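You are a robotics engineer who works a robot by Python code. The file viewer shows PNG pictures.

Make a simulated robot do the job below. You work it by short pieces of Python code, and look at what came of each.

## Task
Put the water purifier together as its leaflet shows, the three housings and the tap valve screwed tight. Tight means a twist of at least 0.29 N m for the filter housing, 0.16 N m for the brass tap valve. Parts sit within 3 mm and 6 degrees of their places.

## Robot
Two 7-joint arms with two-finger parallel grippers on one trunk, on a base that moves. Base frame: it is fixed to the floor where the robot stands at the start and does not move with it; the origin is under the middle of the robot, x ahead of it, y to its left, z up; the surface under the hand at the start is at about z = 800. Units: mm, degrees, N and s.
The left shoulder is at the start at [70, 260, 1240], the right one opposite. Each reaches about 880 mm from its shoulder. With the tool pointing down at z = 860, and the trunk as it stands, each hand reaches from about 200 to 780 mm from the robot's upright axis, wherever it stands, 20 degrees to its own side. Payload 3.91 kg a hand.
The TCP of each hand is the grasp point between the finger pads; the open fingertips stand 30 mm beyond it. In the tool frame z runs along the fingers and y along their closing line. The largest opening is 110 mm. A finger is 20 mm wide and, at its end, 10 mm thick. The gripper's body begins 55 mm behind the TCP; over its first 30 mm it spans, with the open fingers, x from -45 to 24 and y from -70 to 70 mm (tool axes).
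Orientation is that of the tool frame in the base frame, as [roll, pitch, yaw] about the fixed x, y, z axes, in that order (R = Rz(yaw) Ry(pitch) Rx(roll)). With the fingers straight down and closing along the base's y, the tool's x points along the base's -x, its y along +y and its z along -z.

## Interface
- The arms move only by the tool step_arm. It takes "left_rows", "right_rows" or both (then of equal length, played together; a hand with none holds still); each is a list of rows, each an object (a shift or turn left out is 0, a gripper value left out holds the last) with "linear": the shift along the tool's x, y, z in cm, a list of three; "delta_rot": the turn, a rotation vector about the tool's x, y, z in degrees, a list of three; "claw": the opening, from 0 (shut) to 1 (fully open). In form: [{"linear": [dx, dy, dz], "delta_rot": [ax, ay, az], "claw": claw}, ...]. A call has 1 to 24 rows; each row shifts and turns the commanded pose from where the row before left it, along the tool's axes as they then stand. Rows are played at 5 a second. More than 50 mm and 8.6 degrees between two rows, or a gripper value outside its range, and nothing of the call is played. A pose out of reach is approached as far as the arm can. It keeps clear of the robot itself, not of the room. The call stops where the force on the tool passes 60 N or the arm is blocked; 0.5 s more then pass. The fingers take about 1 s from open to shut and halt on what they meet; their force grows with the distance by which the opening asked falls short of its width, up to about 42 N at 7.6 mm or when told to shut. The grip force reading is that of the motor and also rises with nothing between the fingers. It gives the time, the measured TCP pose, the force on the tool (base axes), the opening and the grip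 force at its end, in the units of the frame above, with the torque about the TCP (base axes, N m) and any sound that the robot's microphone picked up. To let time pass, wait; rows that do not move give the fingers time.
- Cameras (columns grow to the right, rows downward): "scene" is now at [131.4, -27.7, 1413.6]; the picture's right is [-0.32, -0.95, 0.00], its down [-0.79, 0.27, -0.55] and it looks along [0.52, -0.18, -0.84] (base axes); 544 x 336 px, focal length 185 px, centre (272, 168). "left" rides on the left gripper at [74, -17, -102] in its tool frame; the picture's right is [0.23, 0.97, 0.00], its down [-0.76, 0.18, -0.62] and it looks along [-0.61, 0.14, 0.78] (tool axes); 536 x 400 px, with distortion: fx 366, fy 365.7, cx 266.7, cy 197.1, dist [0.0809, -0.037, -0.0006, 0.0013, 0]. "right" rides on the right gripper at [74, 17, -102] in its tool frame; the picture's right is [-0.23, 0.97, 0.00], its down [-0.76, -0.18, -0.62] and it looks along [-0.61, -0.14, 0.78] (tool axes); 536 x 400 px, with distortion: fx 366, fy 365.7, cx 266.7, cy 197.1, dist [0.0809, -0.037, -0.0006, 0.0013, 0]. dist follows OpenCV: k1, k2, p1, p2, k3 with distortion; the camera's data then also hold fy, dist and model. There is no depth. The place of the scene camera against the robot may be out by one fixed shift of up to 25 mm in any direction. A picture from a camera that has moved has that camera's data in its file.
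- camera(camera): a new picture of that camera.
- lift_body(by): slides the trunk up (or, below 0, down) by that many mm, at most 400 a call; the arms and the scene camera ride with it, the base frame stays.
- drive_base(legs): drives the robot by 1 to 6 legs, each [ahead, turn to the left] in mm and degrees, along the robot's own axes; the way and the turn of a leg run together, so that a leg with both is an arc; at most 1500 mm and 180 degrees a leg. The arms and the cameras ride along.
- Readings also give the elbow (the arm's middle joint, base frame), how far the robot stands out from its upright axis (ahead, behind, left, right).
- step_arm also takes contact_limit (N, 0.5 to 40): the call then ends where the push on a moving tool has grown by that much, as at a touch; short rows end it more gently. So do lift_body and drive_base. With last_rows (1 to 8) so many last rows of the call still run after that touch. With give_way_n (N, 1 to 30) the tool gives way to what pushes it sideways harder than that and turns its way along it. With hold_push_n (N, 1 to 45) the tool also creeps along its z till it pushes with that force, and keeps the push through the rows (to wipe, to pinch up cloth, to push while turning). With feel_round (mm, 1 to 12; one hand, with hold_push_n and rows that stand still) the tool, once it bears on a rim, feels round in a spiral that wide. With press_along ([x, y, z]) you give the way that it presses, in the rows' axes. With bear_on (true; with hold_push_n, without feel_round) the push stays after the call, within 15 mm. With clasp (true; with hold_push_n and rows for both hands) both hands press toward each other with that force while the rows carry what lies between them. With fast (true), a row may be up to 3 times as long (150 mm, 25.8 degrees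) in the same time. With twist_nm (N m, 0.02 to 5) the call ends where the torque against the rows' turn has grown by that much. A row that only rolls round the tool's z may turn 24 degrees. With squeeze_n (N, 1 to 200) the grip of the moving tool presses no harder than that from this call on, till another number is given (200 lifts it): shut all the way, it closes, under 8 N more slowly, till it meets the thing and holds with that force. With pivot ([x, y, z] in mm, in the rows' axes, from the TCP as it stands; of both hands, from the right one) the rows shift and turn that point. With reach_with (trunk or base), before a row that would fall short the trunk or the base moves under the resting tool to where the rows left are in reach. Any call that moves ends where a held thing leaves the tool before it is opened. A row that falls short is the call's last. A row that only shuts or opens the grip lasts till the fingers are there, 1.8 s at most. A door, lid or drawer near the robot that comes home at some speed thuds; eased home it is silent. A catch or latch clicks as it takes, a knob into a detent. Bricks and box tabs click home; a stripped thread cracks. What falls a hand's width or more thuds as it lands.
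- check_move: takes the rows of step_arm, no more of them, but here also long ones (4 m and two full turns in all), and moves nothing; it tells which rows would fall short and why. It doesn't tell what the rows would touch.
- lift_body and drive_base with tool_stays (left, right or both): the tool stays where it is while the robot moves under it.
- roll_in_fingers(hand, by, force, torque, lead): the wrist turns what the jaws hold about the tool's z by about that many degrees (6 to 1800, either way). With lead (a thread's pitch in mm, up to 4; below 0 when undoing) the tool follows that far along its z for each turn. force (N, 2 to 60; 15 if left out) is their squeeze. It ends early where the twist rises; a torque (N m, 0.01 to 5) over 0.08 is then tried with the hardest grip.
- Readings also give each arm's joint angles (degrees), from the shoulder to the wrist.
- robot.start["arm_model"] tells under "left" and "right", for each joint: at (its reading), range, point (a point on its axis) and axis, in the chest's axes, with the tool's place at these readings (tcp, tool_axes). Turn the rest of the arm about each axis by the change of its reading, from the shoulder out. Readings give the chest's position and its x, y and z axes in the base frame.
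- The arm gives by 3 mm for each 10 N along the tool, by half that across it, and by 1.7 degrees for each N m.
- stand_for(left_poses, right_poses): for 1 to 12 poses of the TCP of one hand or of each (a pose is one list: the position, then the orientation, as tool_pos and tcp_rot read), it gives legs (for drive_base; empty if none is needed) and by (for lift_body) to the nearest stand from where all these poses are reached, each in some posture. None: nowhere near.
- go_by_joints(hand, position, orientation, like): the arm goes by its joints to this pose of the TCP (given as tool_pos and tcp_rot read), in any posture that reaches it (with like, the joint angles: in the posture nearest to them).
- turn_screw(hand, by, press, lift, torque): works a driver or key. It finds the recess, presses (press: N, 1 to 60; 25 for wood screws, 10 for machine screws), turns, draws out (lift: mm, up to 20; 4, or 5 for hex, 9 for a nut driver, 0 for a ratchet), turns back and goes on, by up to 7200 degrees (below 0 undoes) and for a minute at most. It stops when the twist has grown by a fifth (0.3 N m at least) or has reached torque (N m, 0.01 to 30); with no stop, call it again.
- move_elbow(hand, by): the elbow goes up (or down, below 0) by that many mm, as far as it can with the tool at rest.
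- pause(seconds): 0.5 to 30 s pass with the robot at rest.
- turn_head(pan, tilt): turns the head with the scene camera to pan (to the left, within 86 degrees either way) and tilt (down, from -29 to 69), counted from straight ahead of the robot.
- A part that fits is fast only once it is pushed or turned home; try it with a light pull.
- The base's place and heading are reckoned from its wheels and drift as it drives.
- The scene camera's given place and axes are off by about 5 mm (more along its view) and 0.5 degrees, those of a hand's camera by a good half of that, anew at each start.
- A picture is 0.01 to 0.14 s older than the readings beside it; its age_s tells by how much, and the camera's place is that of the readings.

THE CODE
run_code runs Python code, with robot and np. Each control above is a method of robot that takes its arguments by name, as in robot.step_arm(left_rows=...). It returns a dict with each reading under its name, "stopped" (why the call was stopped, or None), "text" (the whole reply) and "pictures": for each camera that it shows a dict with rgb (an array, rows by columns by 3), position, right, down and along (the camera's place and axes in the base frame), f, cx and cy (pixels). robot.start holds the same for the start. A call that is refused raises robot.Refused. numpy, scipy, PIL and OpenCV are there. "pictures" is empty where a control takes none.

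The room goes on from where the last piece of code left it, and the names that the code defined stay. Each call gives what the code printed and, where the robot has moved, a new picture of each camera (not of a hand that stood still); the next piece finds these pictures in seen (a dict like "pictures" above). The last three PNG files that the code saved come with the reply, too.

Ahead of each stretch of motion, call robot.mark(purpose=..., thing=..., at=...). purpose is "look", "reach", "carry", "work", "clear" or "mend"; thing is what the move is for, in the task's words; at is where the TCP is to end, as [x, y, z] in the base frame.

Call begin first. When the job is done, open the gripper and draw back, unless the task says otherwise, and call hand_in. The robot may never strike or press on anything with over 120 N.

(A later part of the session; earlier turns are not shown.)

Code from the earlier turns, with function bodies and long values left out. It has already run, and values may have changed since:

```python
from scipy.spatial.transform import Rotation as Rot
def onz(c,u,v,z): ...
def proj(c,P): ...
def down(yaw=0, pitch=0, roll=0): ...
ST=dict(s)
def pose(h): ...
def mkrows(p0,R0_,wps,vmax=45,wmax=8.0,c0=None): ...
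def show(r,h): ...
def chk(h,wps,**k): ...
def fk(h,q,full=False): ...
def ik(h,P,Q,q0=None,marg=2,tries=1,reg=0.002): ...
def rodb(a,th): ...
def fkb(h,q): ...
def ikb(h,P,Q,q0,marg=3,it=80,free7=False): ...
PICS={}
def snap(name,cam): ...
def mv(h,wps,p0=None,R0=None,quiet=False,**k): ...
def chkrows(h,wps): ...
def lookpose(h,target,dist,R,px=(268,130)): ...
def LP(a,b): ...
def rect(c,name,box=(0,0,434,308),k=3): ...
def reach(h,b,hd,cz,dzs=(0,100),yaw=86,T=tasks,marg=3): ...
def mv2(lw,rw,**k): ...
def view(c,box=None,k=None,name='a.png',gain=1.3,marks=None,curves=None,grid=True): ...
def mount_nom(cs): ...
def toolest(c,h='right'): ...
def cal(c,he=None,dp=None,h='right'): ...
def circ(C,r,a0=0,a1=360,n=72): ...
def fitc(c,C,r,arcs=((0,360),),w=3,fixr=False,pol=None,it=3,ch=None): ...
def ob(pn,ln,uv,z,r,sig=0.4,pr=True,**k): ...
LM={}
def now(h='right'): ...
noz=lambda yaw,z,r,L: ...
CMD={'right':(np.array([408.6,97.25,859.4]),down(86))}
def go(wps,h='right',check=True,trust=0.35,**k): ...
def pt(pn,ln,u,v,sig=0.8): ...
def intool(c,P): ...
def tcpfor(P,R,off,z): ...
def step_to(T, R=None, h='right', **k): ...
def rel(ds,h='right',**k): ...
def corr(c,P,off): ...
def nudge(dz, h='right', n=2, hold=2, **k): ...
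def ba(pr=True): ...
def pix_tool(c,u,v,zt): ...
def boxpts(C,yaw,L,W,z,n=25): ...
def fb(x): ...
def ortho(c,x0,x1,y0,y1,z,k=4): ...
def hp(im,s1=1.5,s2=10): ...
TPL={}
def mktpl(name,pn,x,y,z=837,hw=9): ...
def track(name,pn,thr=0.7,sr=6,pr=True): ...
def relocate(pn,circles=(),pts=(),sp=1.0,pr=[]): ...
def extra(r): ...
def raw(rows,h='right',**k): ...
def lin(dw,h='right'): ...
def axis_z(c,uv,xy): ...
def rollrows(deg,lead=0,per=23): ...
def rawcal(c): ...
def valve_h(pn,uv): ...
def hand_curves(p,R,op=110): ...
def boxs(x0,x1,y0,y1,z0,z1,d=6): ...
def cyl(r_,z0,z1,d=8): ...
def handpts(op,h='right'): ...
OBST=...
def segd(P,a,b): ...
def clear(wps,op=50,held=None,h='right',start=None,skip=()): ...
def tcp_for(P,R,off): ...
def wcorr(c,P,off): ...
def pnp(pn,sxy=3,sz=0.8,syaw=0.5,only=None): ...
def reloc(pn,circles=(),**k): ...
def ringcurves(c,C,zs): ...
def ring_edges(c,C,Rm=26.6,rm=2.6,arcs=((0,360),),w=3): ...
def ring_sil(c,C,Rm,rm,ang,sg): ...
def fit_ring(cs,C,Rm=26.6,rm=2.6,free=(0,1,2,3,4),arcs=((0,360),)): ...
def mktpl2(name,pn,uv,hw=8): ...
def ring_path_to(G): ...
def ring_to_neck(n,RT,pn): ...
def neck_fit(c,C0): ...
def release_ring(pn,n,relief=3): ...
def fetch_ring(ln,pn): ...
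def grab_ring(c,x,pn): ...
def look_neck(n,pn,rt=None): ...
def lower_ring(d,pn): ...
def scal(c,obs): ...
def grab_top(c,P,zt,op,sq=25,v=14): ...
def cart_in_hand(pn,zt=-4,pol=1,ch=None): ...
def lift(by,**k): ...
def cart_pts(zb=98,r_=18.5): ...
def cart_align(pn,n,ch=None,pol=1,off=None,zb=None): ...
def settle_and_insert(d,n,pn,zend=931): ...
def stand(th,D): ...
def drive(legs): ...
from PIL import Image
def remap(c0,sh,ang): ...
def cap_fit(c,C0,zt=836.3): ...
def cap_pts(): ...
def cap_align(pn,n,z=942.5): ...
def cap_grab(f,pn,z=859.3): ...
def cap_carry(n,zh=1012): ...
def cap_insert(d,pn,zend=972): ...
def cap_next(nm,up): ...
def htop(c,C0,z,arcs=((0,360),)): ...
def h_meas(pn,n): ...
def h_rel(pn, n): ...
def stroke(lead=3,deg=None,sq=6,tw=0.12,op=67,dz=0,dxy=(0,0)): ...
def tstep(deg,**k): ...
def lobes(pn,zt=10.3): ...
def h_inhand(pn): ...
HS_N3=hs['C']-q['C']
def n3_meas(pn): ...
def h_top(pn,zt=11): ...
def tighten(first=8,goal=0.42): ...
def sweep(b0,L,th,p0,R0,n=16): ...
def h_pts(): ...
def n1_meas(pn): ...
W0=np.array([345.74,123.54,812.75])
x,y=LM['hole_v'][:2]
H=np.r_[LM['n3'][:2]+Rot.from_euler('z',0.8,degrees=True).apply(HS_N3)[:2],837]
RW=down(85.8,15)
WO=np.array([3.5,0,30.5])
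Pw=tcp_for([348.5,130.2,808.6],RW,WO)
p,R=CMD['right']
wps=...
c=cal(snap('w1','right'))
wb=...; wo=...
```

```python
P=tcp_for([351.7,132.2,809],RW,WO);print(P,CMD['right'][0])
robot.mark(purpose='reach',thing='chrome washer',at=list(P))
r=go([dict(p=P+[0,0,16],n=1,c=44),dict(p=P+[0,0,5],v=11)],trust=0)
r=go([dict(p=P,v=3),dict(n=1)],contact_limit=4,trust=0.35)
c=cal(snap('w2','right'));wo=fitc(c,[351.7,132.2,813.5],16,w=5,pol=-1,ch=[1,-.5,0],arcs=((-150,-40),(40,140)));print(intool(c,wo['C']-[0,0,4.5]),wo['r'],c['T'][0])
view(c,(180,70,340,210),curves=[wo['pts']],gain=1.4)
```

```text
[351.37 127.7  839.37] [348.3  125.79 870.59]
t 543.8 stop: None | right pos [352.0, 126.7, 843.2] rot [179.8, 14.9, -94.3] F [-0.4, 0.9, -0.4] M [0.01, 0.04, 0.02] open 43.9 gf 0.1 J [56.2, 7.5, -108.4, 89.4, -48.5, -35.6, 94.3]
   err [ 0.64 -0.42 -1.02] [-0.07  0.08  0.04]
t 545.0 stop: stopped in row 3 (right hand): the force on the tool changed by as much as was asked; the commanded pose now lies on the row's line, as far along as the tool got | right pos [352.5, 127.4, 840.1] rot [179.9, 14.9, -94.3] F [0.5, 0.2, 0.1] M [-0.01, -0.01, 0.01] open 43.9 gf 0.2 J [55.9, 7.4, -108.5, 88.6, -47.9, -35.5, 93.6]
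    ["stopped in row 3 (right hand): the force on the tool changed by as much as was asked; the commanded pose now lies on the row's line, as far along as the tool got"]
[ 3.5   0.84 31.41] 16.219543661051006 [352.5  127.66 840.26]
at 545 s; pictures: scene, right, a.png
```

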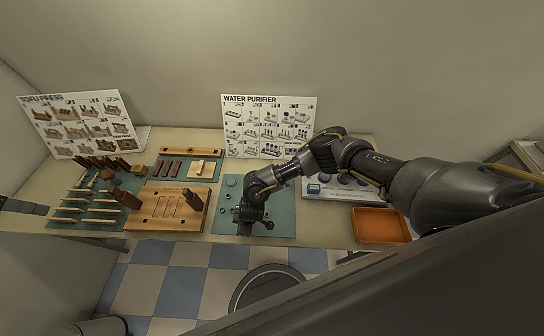

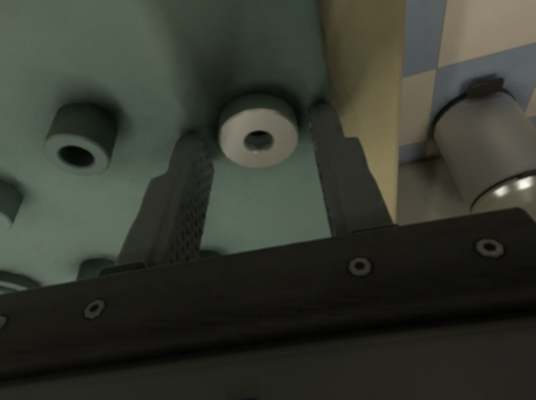

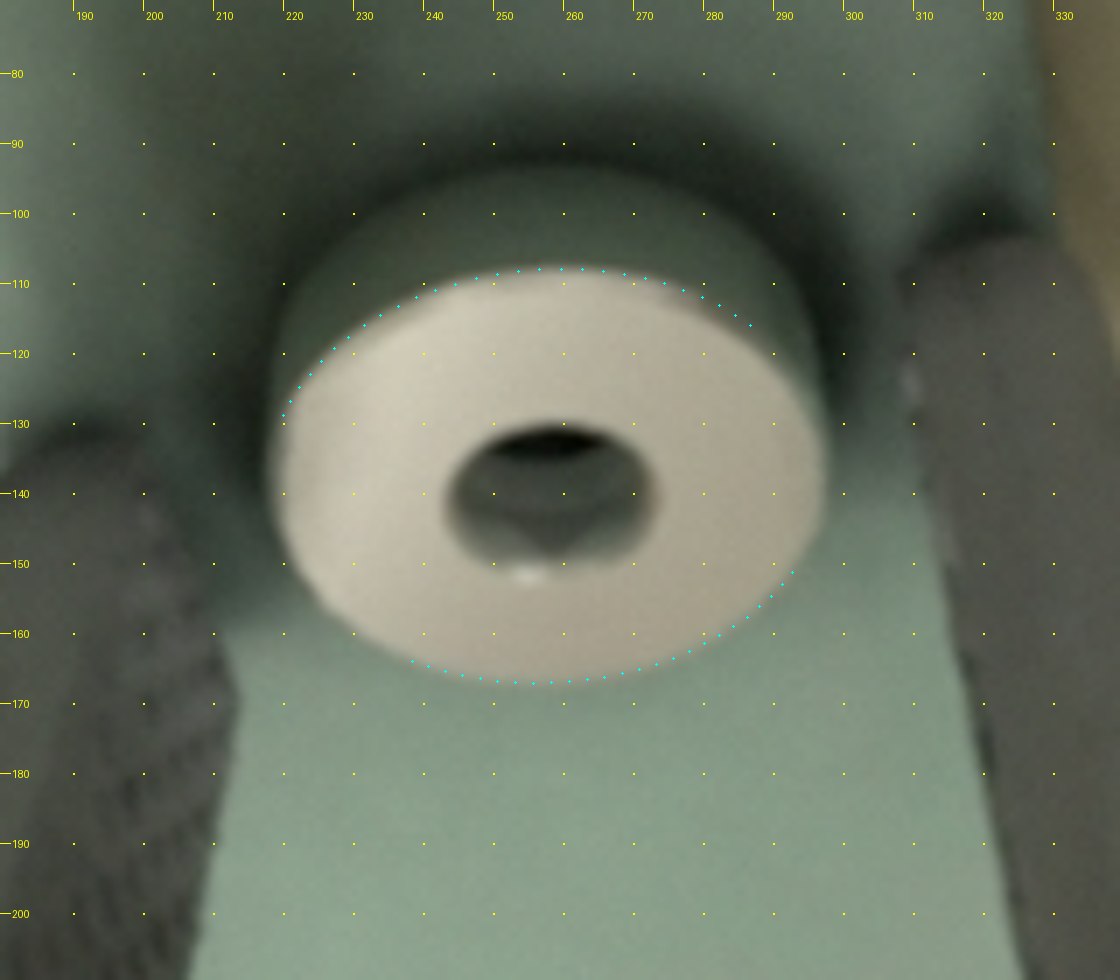

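```python
r=rel([dict(d=[-0.6,0,0.4],n=1),dict(c=0,n=1)],squeeze_n=16)
def w_inhand(pn,name='a.png'):
    c=cal(snap(pn,'right'));p,R=c['T'];C0=p+R.apply([3.5,0,31.4])+[0,0,4.5]
    wo=fitc(c,C0,16,w=4,arcs=((-150,-50),(50,130)));wb=fitc(c,wo['C'],5.75,w=3,pol=1)
    print('outer',intool(c,wo['C']),wo['r'],'bore',intool(c,wb['C']),wb['r'],wb['C'],'tool',p)
    view(c,(180,60,340,200),curves=[wo['pts'],wb['pts']],gain=1.4,name=name);return c,wo,wb
c,wo,wb=w_inhand('w3')
```

```text
t 546.1 stop: None | right pos [351.7, 129.3, 839.5] rot [180.0, 14.7, -94.3] F [-0.7, 0.3, 0.0] M [0.0, 0.03, -0.04] open 31.1 gf 14.2 J [55.8, 7.3, -108.4, 88.7, -48.2, -35.6, 93.8]
   err [-1.03  1.09 -0.23] [-0.15  0.   -0.03]
outer [ 2.8  -0.38 26.93] 16.125652113504024 bore [ 2.04 -0.39 27.13] 6.090877633331959 [351.6  133.61 813.67] tool [350.87 128.75 840.43]
at 546 s; pictures: scene, right, a.png
```

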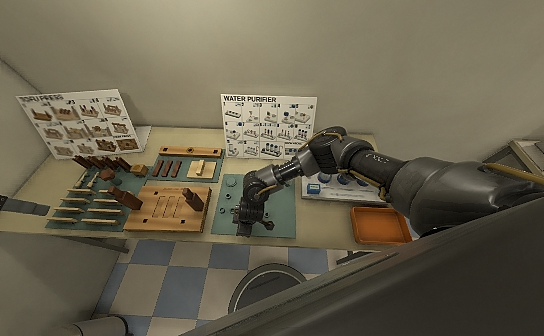

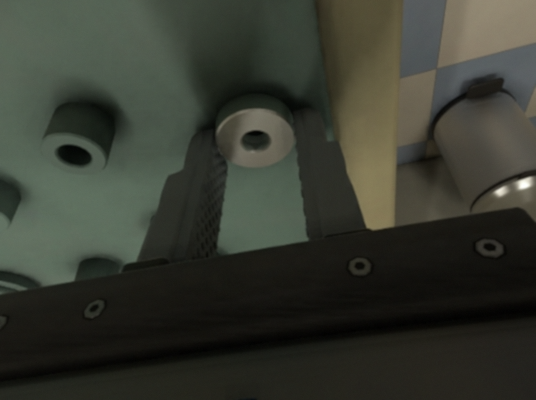

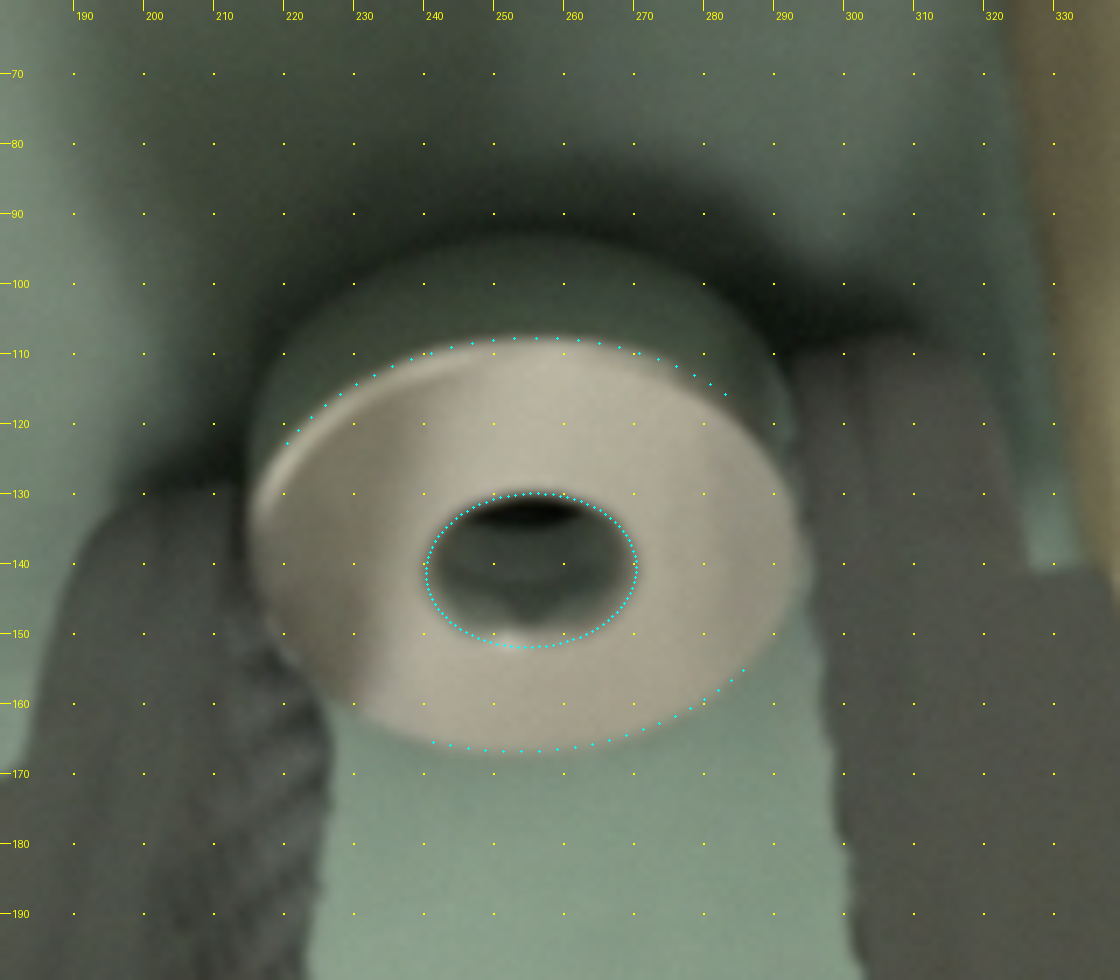

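```python
WB=np.array([5.0,-0.4,35.7])
def w_pts():
    P=cyl(16,0,9);return Rot.from_euler('y',15,degrees=True).apply(P)+[2.7,-0.4,27]
p,R=CMD['right'];P=tcp_for(H+[1,0,33],RW,WB);print(P)
wps=[dict(p=p+[0,0,20],v=10),dict(p=[365,70,910],R=RW),dict(p=[385,-100,940]),dict(p=[410,-380,945]),dict(p=[455,-470,942]),dict(p=P+[-14,-8,30]),dict(p=P+[0,0,12],n=1),dict(p=P,n=1),dict(n=2)]
m=clear(wps,32,held=w_pts())
if m>9:
    robot.mark(purpose='carry',thing='chrome washer',at=list(P))
    r=go(wps)
    c=cal(snap('w4','right'));hs=fitc(c,H,5.3,w=8,pol=1);print(hs['C'],hs['r'],hs['rms']);p,R=c['T'];print('d',hs['C']-p-R.apply(WB))
    view(c,gain=1.3,curves=[hs['pts']])
```

```text
[ 547.17 -462.91  905.78]
clear {'spout': (27, [378.0, -40.0, 929.0]), 'blue': (15, [547.0, -463.0, 906.0]), 'knob': (26, [547.0, -463.0, 906.0])}
t 551.0 stop: None | right pos [547.1, -464.9, 904.5] rot [-179.8, 15.0, -94.4] F [1.5, 0.2, 0.1] M [0.01, 0.0, 0.01] open 31.2 gf 13.7 J [58.6, 75.9, -106.2, 75.4, -35.9, 16.8, 27.4]
   err [-0.02 -2.   -0.64] [ 0.04 -0.16 -0.16]
[ 548.19 -458.26  837.  ] 5.391229513353229 0.022750414049857802
d [  0.19   2.26 -32.36]
at 551 s; pictures: scene, right, a.png
```

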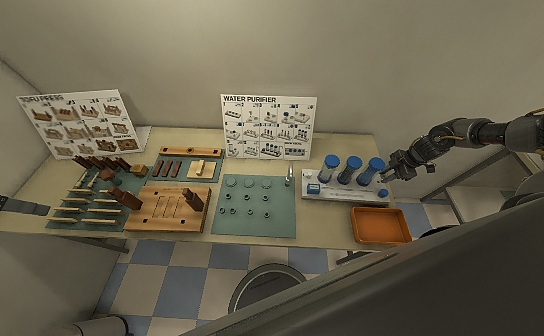

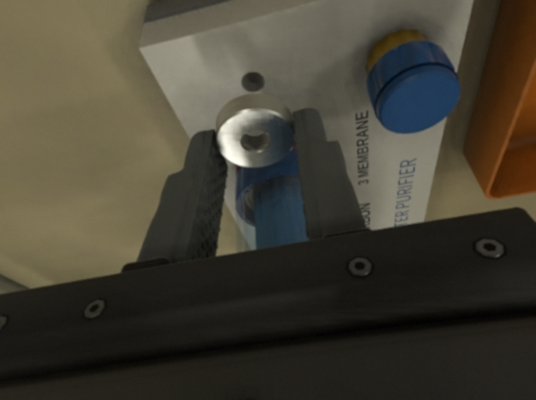

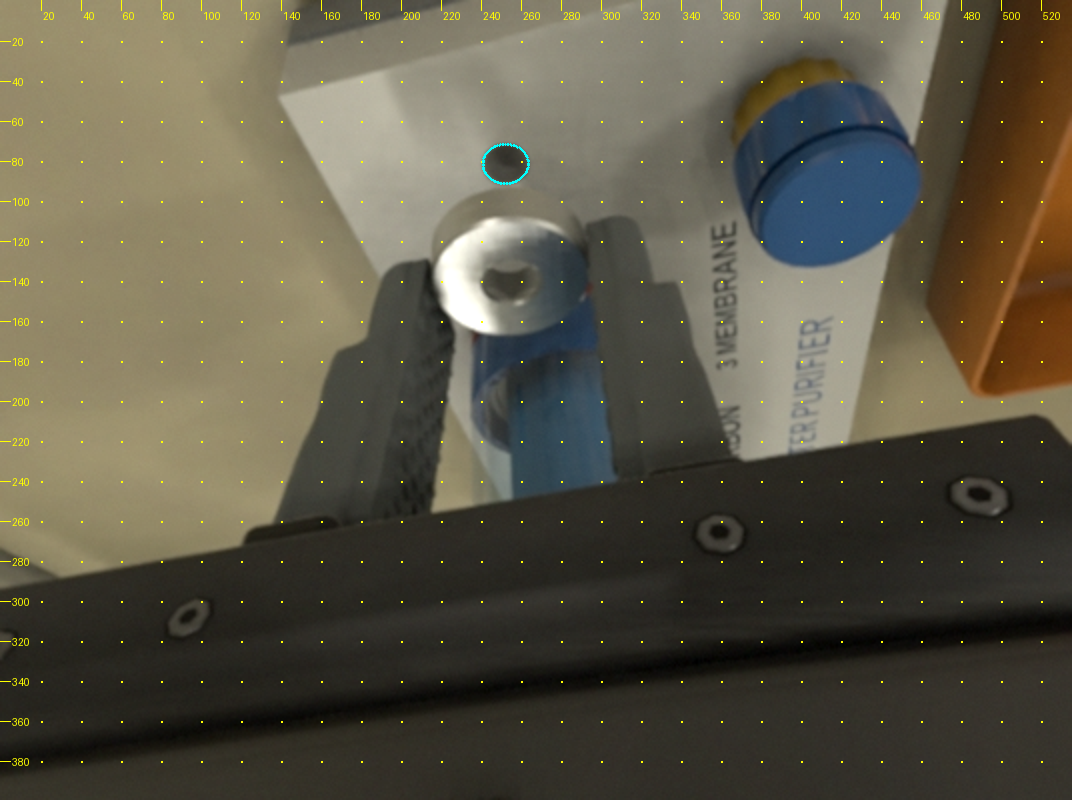

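```python
def mk_tpl(c,P,hw):
    x,y,z=P;return (hp(ortho(c,x-hw-4,x+hw+4,y-hw-4,y+hw+4,z))[16:-16,16:-16],np.array(P,float),hw)
print(TPL['u_NE'][0].shape,TPL['u_NE'][2])
c=cal(PICS['w4']);Hh=hs['C'].copy()
TPL['v_NE']=mk_tpl(c,onz(c,361,122,837),8);TPL['v_ME']=mk_tpl(c,onz(c,362,165,837),8);TPL['v_co']=mk_tpl(c,onz(c,141,49,837),7);TPL['v_ER']=mk_tpl(c,onz(c,408,172,837),9)
for k in('v_NE','v_ME','v_co','v_ER'): LM[k]=TPL[k][1].copy();print(k,LM[k]-Hh)
# the same spots in pictures taken straight down, to check the scale
for pn,h0 in(('c10',[535.61,-464.63]),('c11',[535.77,-464.39])):
    cc=cal(PICS[pn]);sv={k:LM[k].copy() for k in LM}
    Rz=Rot.from_euler('z',-0.8,degrees=True)
    for k in('v_NE','v_ME','v_ER'):
        LM[k]=np.r_[h0,837]+Rz.apply(sv[k]-Hh);Q=track(k,pn,thr=0.6,pr=False)
        if Q is not None: print(pn,k,'dist there',np.linalg.norm(Q[:2]-h0),'here',np.linalg.norm((sv[k]-Hh)[:2]),Q-LM[k])
    LM.update(sv)
```

```text
(64, 64) 8
v_NE [-47.    44.01   0.  ]
v_ME [-44.34  80.03   0.  ]
v_co [ 39.61 -30.86   0.  ]
v_ER [-71.51  97.8    0.  ]
c10 v_NE dist there 63.99972619887477 here 64.38683640915363 [-0.18 -0.75  0.  ]
c11 v_NE dist there 64.20569527757684 here 64.38683640915363 [-0.3  -0.58  0.  ]
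at 551 s; pictures: none, as the robot has not moved
```

```python
def w_meas(pn):
    c=cal(snap(pn,'right'));p,R=c['T'];A=[];B=[]
    for k in('v_NE','v_ME','v_co','v_ER'):
        Q=track(k,pn,thr=0.6,pr=True)
        if Q is not None: A.append(LM[k][:2]-Hh[:2]);B.append(Q[:2])
    A=np.array(A);B=np.array(B);za=A[:,0]+1j*A[:,1];zb=B[:,0]+1j*B[:,1]
    k_,h=np.polyfit(za,zb,1);s=abs(k_)/(1/1.0045)   # true scale from the straight-down pictures
    Ha=np.array([h.real,h.imag,837]);Ht=c['position']+(Ha-c['position'])/s
    d=Ht-p-R.apply(WB);print('scale',s,'hole apparent',Ha,'true',Ht,'d',d,'d0',Ha-p-R.apply(WB));return c,d,Ha
robot.mark(purpose='carry',thing='chrome washer',at=[547.4,-463,873])
r=rel([dict(d=[0.2,1.2,-10],n=1),dict(d=[0,0,-18.5],v=7),dict(n=2)],trust=0)
c,d,Ha=w_meas('w5');view(c,(100,20,460,260),gain=1.3,curves=[proj(c,circ(Ha,16,0,360,60))])
```

```text
t 552.3 stop: None | right pos [547.0, -460.8, 875.1] rot [-179.8, 15.0, -94.4] F [0.0, 0.4, -0.9] M [0.0, -0.03, -0.03] open 31.2 gf 13.7 J [54.3, 72.4, -106.3, 71.1, -31.6, 17.9, 28.0]
   err [-0.72  1.51 -1.87] [-0.03 -0.12 -0.08]
w5 v_NE shift [-0.45  0.59  0.  ] ncc 0.95
w5 v_ME shift [-0.42  0.58  0.  ] ncc 0.90
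w5 v_co shift [-0.37  0.56  0.  ] ncc 0.98
w5 v_ER shift [-0.35  0.58  0.  ] ncc 0.98
scale 1.0046853674641618 hole apparent [ 547.79 -457.69  837.  ] true [ 547.65 -458.16  837.56] d [ 0.16 -1.61 -1.86] d0 [ 0.3  -1.15 -2.41]
at 552 s; pictures: scene, right, a.png
```

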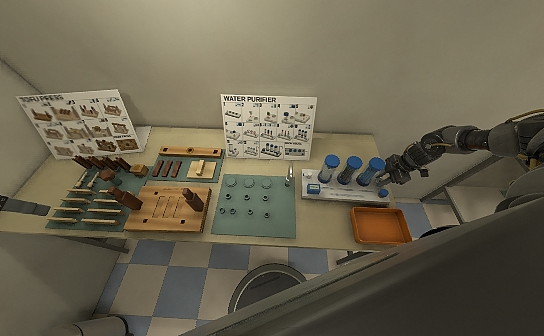

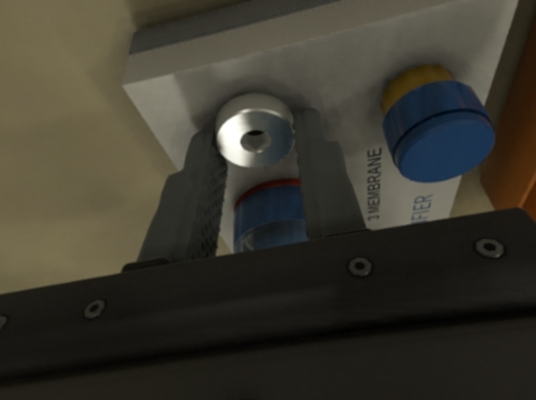

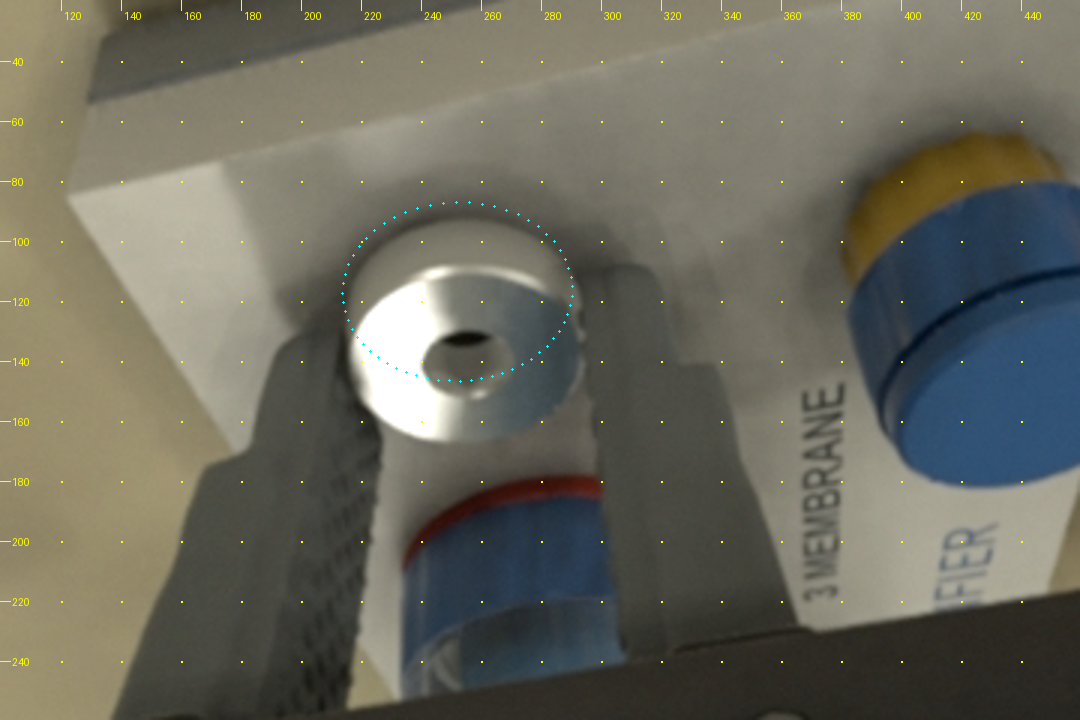

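```python
robot.mark(purpose='carry',thing='chrome washer',at=[547.2,-462.5,872])
r=rel([dict(d=[0.2,-1.3,0],n=1),dict(n=1),dict(d=[0,0,-6],v=1.2)],contact_limit=3,trust=0)
c,d,Ha=w_meas('w6');view(c,(160,50,360,200),gain=1.3,curves=[proj(c,circ(Ha,16,0,360,60))])
```

```text
t 554.4 stop: stopped in row 7 (right hand): the force on the tool changed by as much as was asked; the commanded pose now lies on the row's line, as far along as the tool got | right pos [547.7, -462.5, 872.0] rot [-179.8, 15.0, -94.4] F [0.2, -0.1, 0.1] M [0.03, 0.0, -0.02] open 31.2 gf 13.4 J [53.8, 72.0, -106.2, 69.9, -31.2, 18.5, 27.7]
    ["stopped in row 7 (right hand): the force on the tool changed by as much as was asked; the commanded pose now lies on the row's line, as far along as the tool got"]
w6 v_NE shift [-0.1   0.35  0.  ] ncc 0.96
w6 v_ME shift [-0.12  0.11  0.  ] ncc 0.88
w6 v_co shift [-0.37  0.52  0.  ] ncc 0.99
w6 v_ER shift [ 0.04 -0.01  0.  ] ncc 0.63
scale 1.0007325934418276 hole apparent [ 547.94 -457.83  837.  ] true [ 547.92 -457.91  837.08] d [-0.11  1.02  1.16] d0 [-0.09  1.09  1.08]
at 554 s; pictures: scene, right, a.png
```

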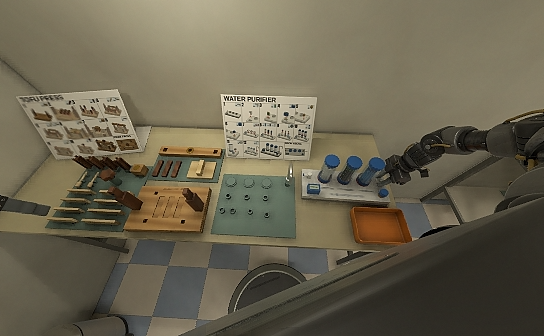

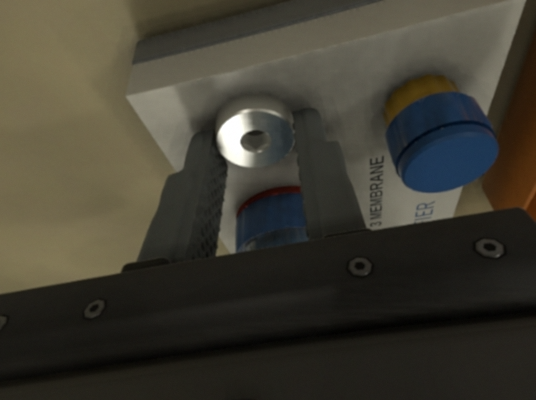

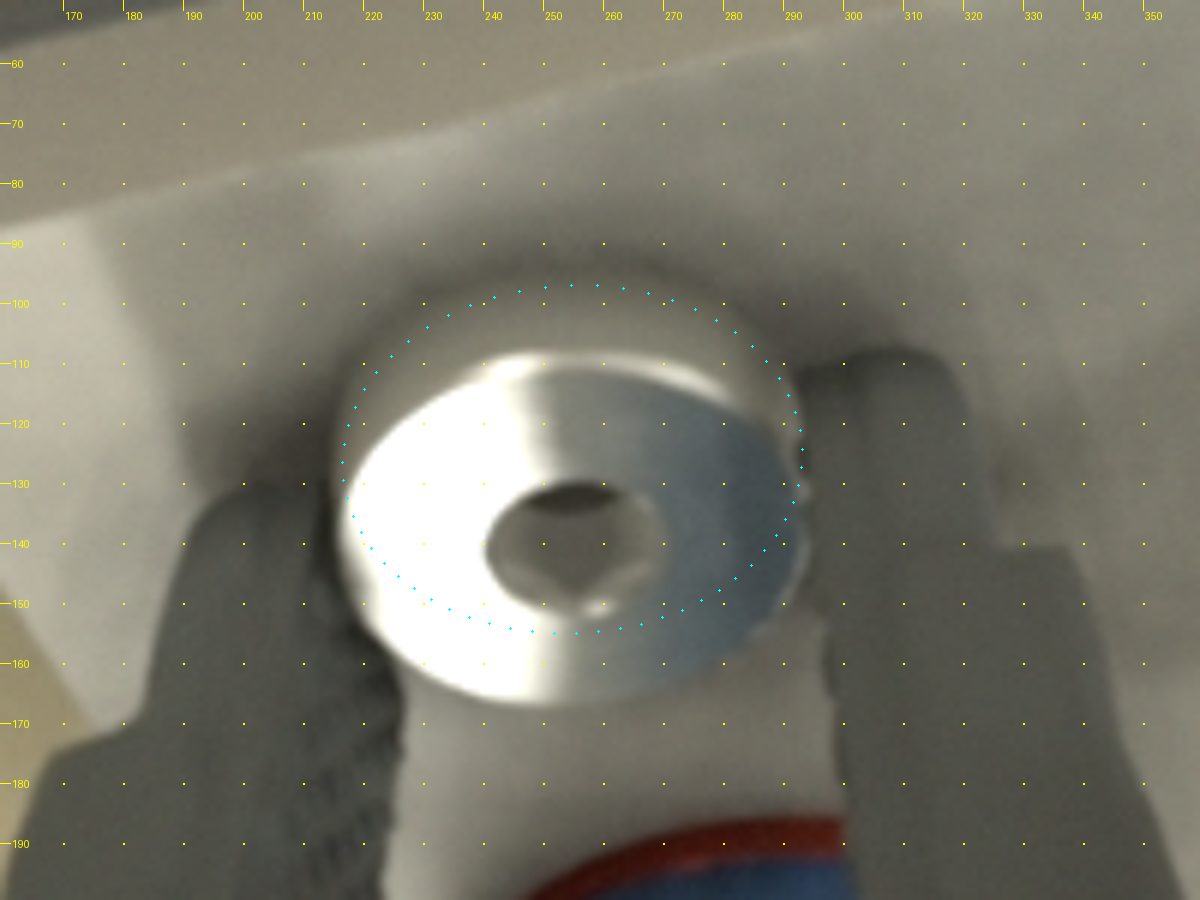

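```python
r=rel([dict(d=[-0.1,1.7,0.1],n=1),dict(n=2)],trust=0)
c,d,Ha=w_meas('w7');view(c,(160,50,360,200),gain=1.3,curves=[proj(c,circ(Ha,16,0,360,60))])
p,R=c['T'];B=p+R.apply(WB);B2=c['position']+(B-c['position'])*(837-c['position'][2])/(B[2]-c['position'][2]);print('in-plane d',Ha-B2)
```

```text
t 555.0 stop: None | right pos [547.1, -462.4, 872.1] rot [-179.8, 14.9, -94.4] F [0.5, -0.9, 0.7] M [-0.01, 0.02, 0.01] open 31.2 gf 13.7 J [53.8, 71.9, -106.2, 70.0, -31.3, 18.4, 27.8]
   err [-0.07 -1.44  0.75] [-0.06  0.01  0.02]
w7 v_NE shift [-0.48  0.76  0.  ] ncc 0.97
w7 v_ME shift [-0.43  0.78  0.  ] ncc 0.89
w7 v_co shift [-0.07  0.43  0.  ] ncc 0.98
w7 v_ER shift [-0.47  0.9   0.  ] ncc 0.66
scale 1.0081803572316572 hole apparent [ 547.94 -457.71  837.  ] true [ 547.7  -458.53  837.95] d [-0.14  0.17  1.18] d0 [0.09 0.99 0.24]
in-plane d [0.15 1.2  0.  ]
at 555 s; pictures: scene, a.png
```

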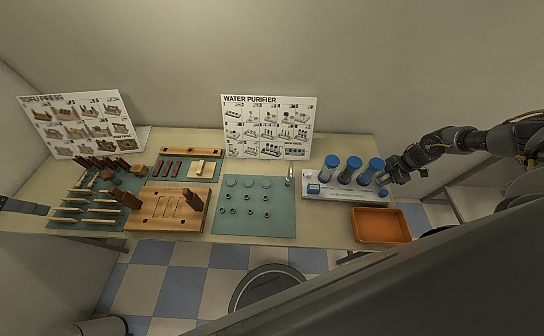

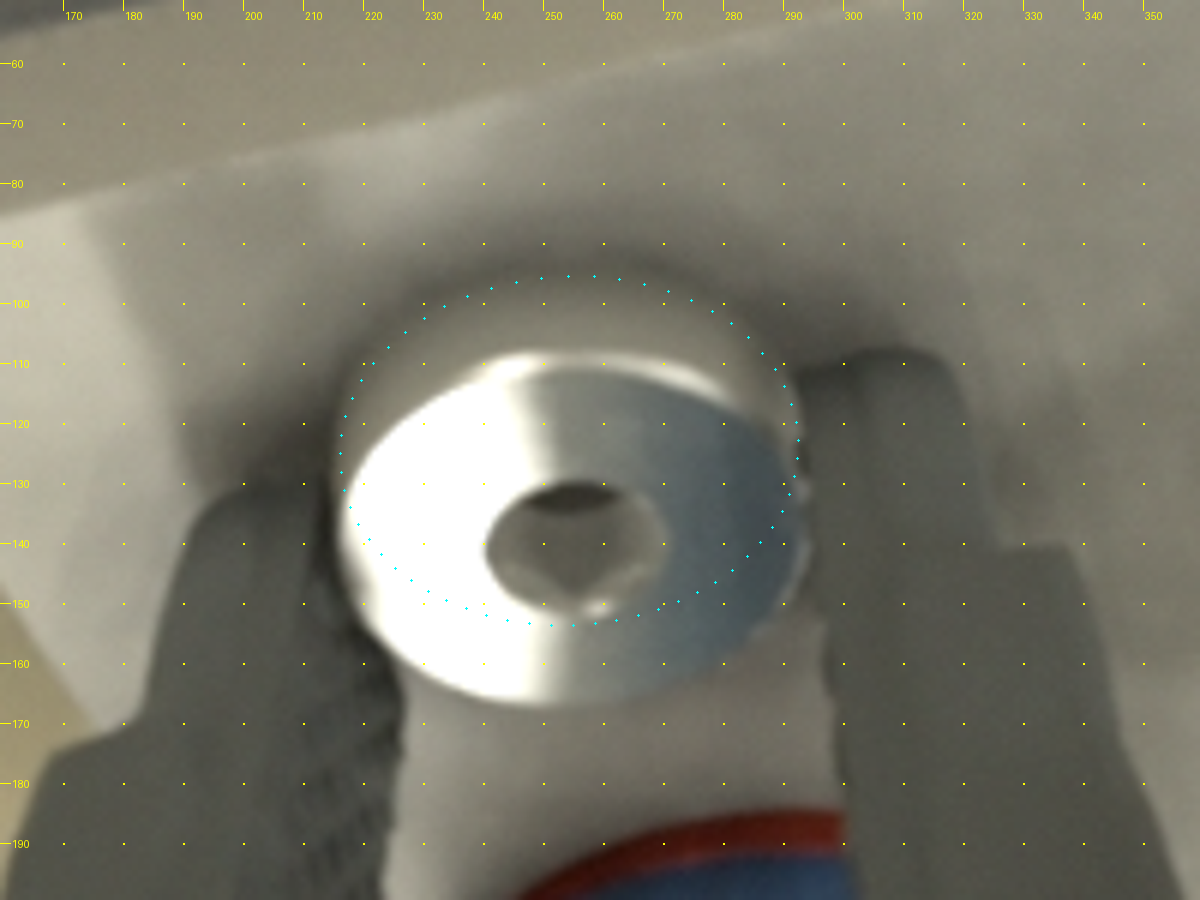

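```python
r=rel([dict(d=[0.1,0.8,0.35],n=1),dict(n=2)],trust=0)
c,d,Ha=w_meas('w8');view(c,(160,50,360,200),gain=1.3,curves=[proj(c,circ(Ha,16,0,360,60))])
p,R=c['T'];B=p+R.apply(WB);B2=c['position']+(B-c['position'])*(837-c['position'][2])/(B[2]-c['position'][2]);print('in-plane d',Ha-B2)
```

```text
t 555.7 stop: None | right pos [546.6, -462.3, 873.1] rot [-179.8, 15.0, -94.4] F [0.9, -0.2, -0.3] M [0.0, 0.01, 0.01] open 31.2 gf 13.0 J [53.9, 72.0, -106.1, 70.3, -31.4, 18.2, 27.9]
   err [-0.21 -1.22  0.92] [-0.03  0.    0.  ]
w8 v_NE shift [-0.88  0.56  0.  ] ncc 0.94
w8 v_ME shift [-0.77  0.65  0.  ] ncc 0.94
w8 v_co shift [-0.7   0.31  0.  ] ncc 0.98
w8 v_ER shift [-0.79  0.44  0.  ] ncc 0.82
scale 1.0059434480035816 hole apparent [ 547.43 -457.85  837.  ] true [ 547.26 -458.45  837.69] d [-0.57 -0.77  0.4 ] d0 [-0.4  -0.18 -0.29]
in-plane d [-0.47 -0.43  0.  ]
at 556 s; pictures: scene, a.png
```

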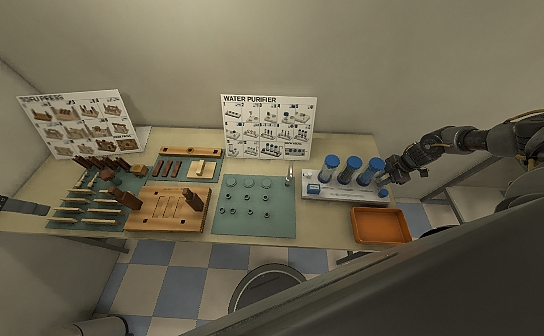

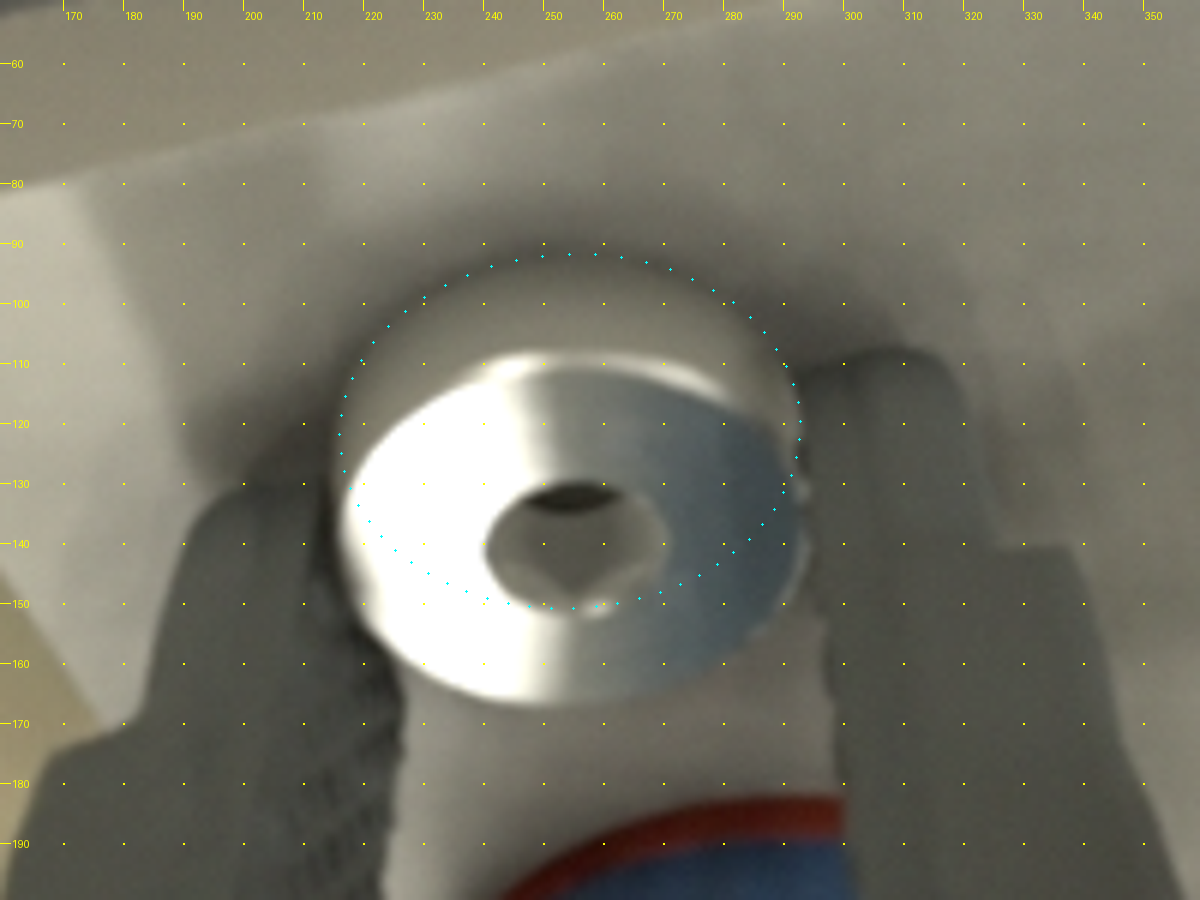

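```python
S=np.array(OBST['spout'][0][0]);Tp=np.array(OBST['spout'][-1][1]);print(S,Tp,np.degrees(np.arctan2(*(Tp-S)[1::-1])))
for yaw in(-3,5,12,20):
    print('yaw',yaw)
    chkrows('right',[dict(p=[547,-475,960],n=1),dict(p=[550,-470,1040],n=1,R=down(80)),dict(p=[S[0],S[1],1055],n=1,R=down(yaw)),dict(p=[S[0],S[1],965],n=1),dict(p=[S[0],S[1],1090],n=1)])
b=ST['robot x, y, heading'];T={'s':[S[0],S[1],965]}
for yaw in(-3,5,12,177):
    names,e,q=reach('right',b[:2],b[2],ST['chest position'][2],dzs=(0,90),yaw=yaw,T=T,marg=2);print(yaw,e.round(1),q.round())
```

```text
[550.47 -52.47 805.  ] [474.86 -48.75 948.  ] 177.18349511445132
yaw -3
5 right hand would fall short: row 3, 4, 5 (row 3: joint 5, 7 at its end (1 is at the shoulder); short by 32.0 mm and 6.0 degrees; another posture of the arm reaches the last pose; with reach_with the robot looks for a place from which the rows are in reach)
yaw 5
5 right hand would fall short: row 5 (row 5: joint 5, 7 at its end (1 is at the shoulder); short by 42.0 mm and 0.0 degrees; another posture of the arm reaches the last pose; with reach_with the robot looks for a place from which the rows are in reach)
yaw 12
5 every row is in reach
yaw 20
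5 every row is in reach
-3 [ 1.8 27.2] [[ 66.  31. -85.  91. -82. -20. 170.]
 [ 79.  34. -91.  97. -82.  -6. 170.]]
5 [0.  9.7] [[  80.   29. -110.   94.  -65.  -11.  169.]
 [  81.   33.  -94.  101.  -82.   -7.  170.]]
12 [0. 0.] [[  82.   28. -114.   95.  -63.   -9.  163.]
 [  91.   31. -109.  104.  -71.   -4.  170.]]
177 [0. 0.] [[  89.   24. -129.   96.  -51.   -5.    3.]
 [  99.   28. -123.  105.  -60.    0.    8.]]
at 556 s; pictures: scene
```

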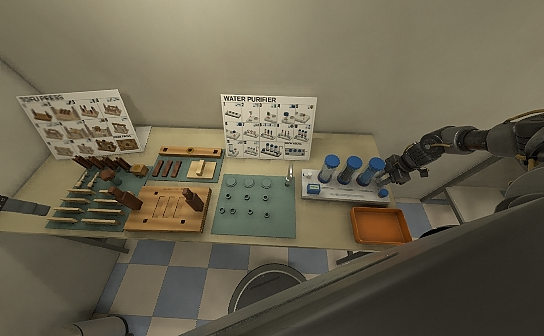

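```python
robot.mark(purpose='clear',thing='chrome washer',at=[547,-466,925])
r=rel([dict(d=[0,0,0],n=1,c=41),dict(d=[0,0,10],n=1),dict(d=[0,-3,42],v=21)],trust=0.35)
c=cal(snap('w9','right'));c,d,Ha=w_meas('w9')
wo=fitc(c,Ha+[0,0,9],16,w=4,arcs=((-150,-40),(40,140)),fixr=True);wb=fitc(c,wo['C'],5.75,w=3,pol=1);print(wo['C']-Ha,wb['C']-Ha,wb['r'])
view(c,(190,0,330,120),gain=1.2,curves=[proj(c,circ(Ha+[0,0,9],16,0,360,60)),proj(c,circ(Ha+[0,0,9],5.75,0,360,30))])
```

```text
t 557.6 stop: None | right pos [547.2, -464.1, 925.0] rot [-179.8, 14.9, -94.3] F [-1.0, 0.6, 0.8] M [0.03, 0.05, 0.01] open 41.2 gf 0.1 J [60.0, 78.3, -103.8, 78.3, -39.7, 15.5, 26.8]
   err [-0.39 -0.07  0.65] [-0.08 -0.05  0.15]
w9 v_NE shift [0.13 0.1  0.  ] ncc 0.96
w9 v_co shift [0.03 1.25 0.  ] ncc 0.82
w9 v_ER shift [ 0.11 -0.19  0.  ] ncc 0.98
scale 0.9978424070408145 hole apparent [ 548.3  -457.48  837.  ] true [ 548.37 -457.26  836.64] d [  0.7    2.28 -52.38] d0 [  0.64   2.06 -52.01]
[-0.44 -0.15  9.  ] [ 0.22 -0.4   9.  ] 5.923830381567852
at 558 s; pictures: scene, right, a.png
```

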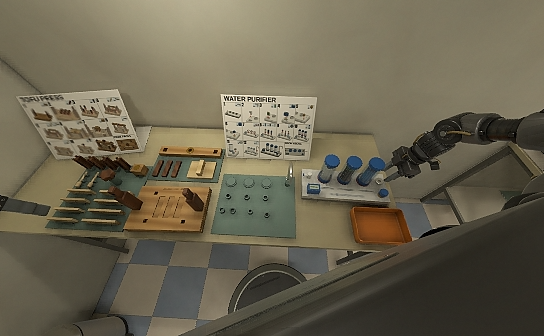

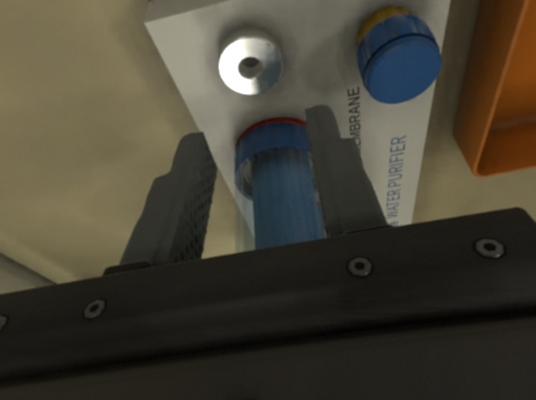

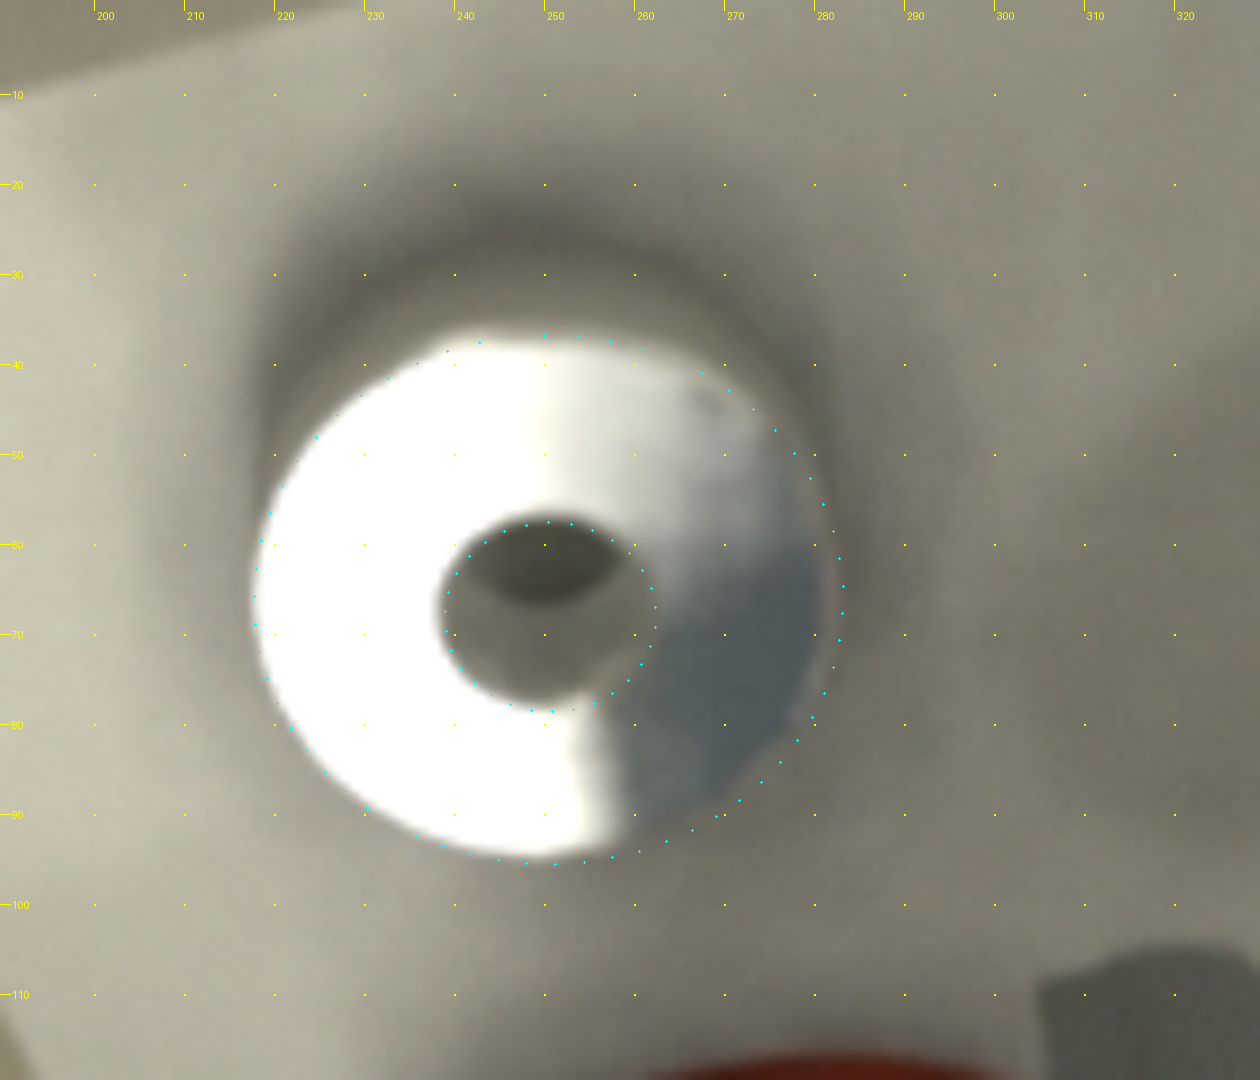

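```python
WC=wb['C'].copy();print(WC)
RS=down(11);P=np.array([S[0],S[1],1052])
wps=[dict(p=[547,-472,1005],R=down(82,12)),dict(p=[547,-440,1040],R=down(70,4)),dict(p=[548,-200,1058],R=down(25)),dict(p=P+[0,-20,6],R=RS),dict(p=P,n=1),dict(n=2)]
m=clear(wps,41)
if m>6:
    robot.mark(purpose='reach',thing='spout',at=list(P))
    r=go(wps)
    c=cal(snap('sp1','right'))
    pts=np.concatenate([np.linspace(a,b,10) for a,b,_ in OBST['spout']])
    view(c,gain=1.4,curves=[proj(c,pts)])
```

```text
[ 548.52 -457.88  846.  ]
clear {'spout': (23, [550.0, -62.0, 1055.0]), 'blue': (29, [547.0, -465.0, 934.0]), 'black': (41, [547.0, -340.0, 1048.0]), 'knob': (39, [547.0, -465.0, 934.0])}
t 561.4 stop: None | right pos [547.9, -51.6, 1052.1] rot [179.9, -0.2, -168.9] F [-0.3, 0.1, -0.4] M [-0.04, -0.01, 0.02] open 41.2 gf 0.2 J [89.1, 31.3, -107.2, 103.2, -72.9, -4.5, 169.9]
   err [-2.4   0.84  0.87] [0.06 0.2  0.16]
at 561 s; pictures: scene, right, a.png
```

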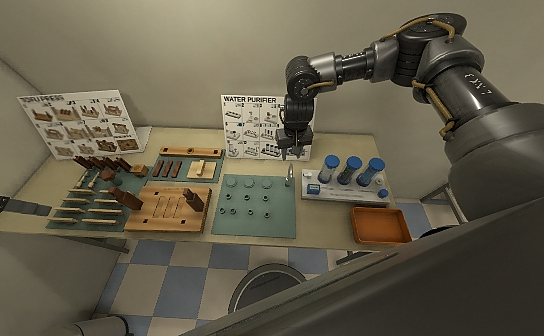

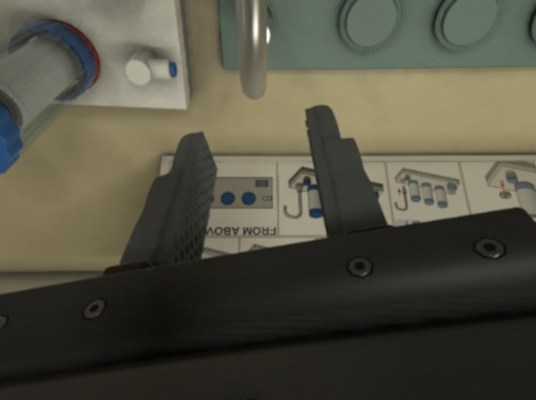

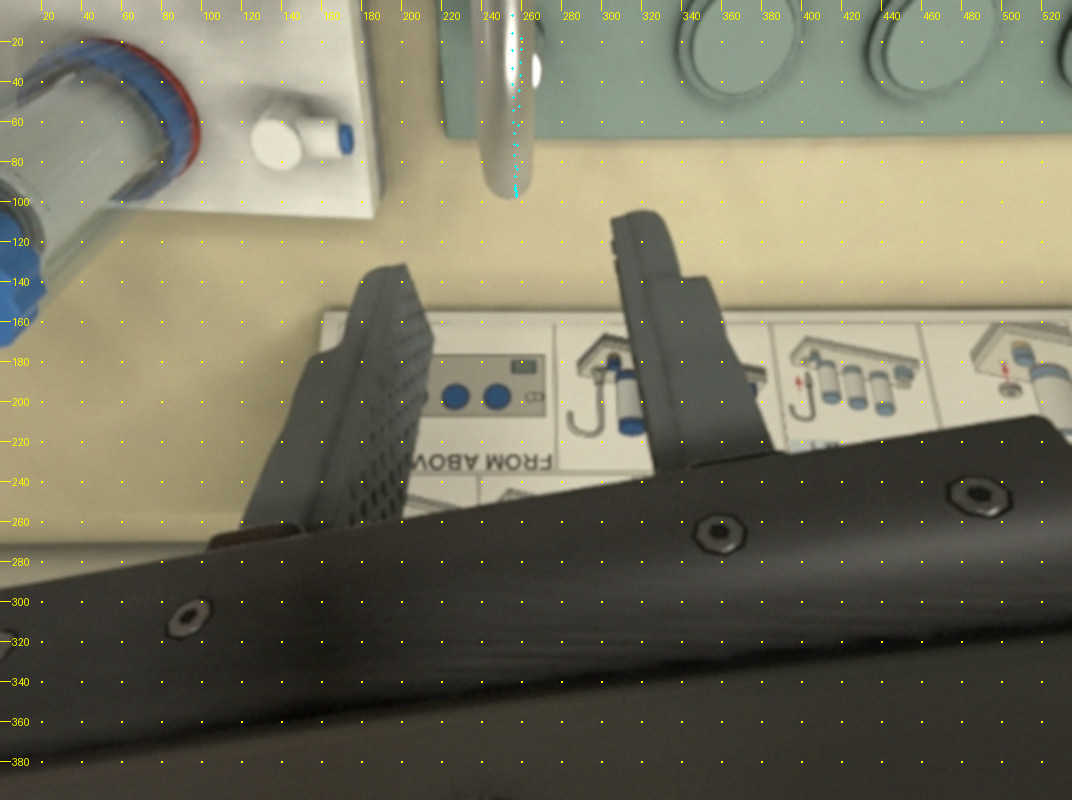

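```python
M=Image.new('RGB',(1300,1000))
for i,(pn,box) in enumerate([('h3e',(60,50,160,250)),('h3f',(0,90,110,250)),('h3m',(426,60,536,200))]):
    cc=cal(PICS[pn]);view(cc,box,k=4,name='t.png',gain=1.3,curves=[proj(cc,pts),proj(cc,circ([S[0],S[1],854],9.5,0,360,24))]);M.paste(Image.open('t.png'),([0,410,860][i],0))
M.save('a.png')
view(c,(200,0,310,120),name='b.png',gain=1.3,curves=[proj(c,circ([S[0],S[1],854],9.5,0,360,24))])
```

```text
at 561 s; pictures: t.png, a.png, b.png
```

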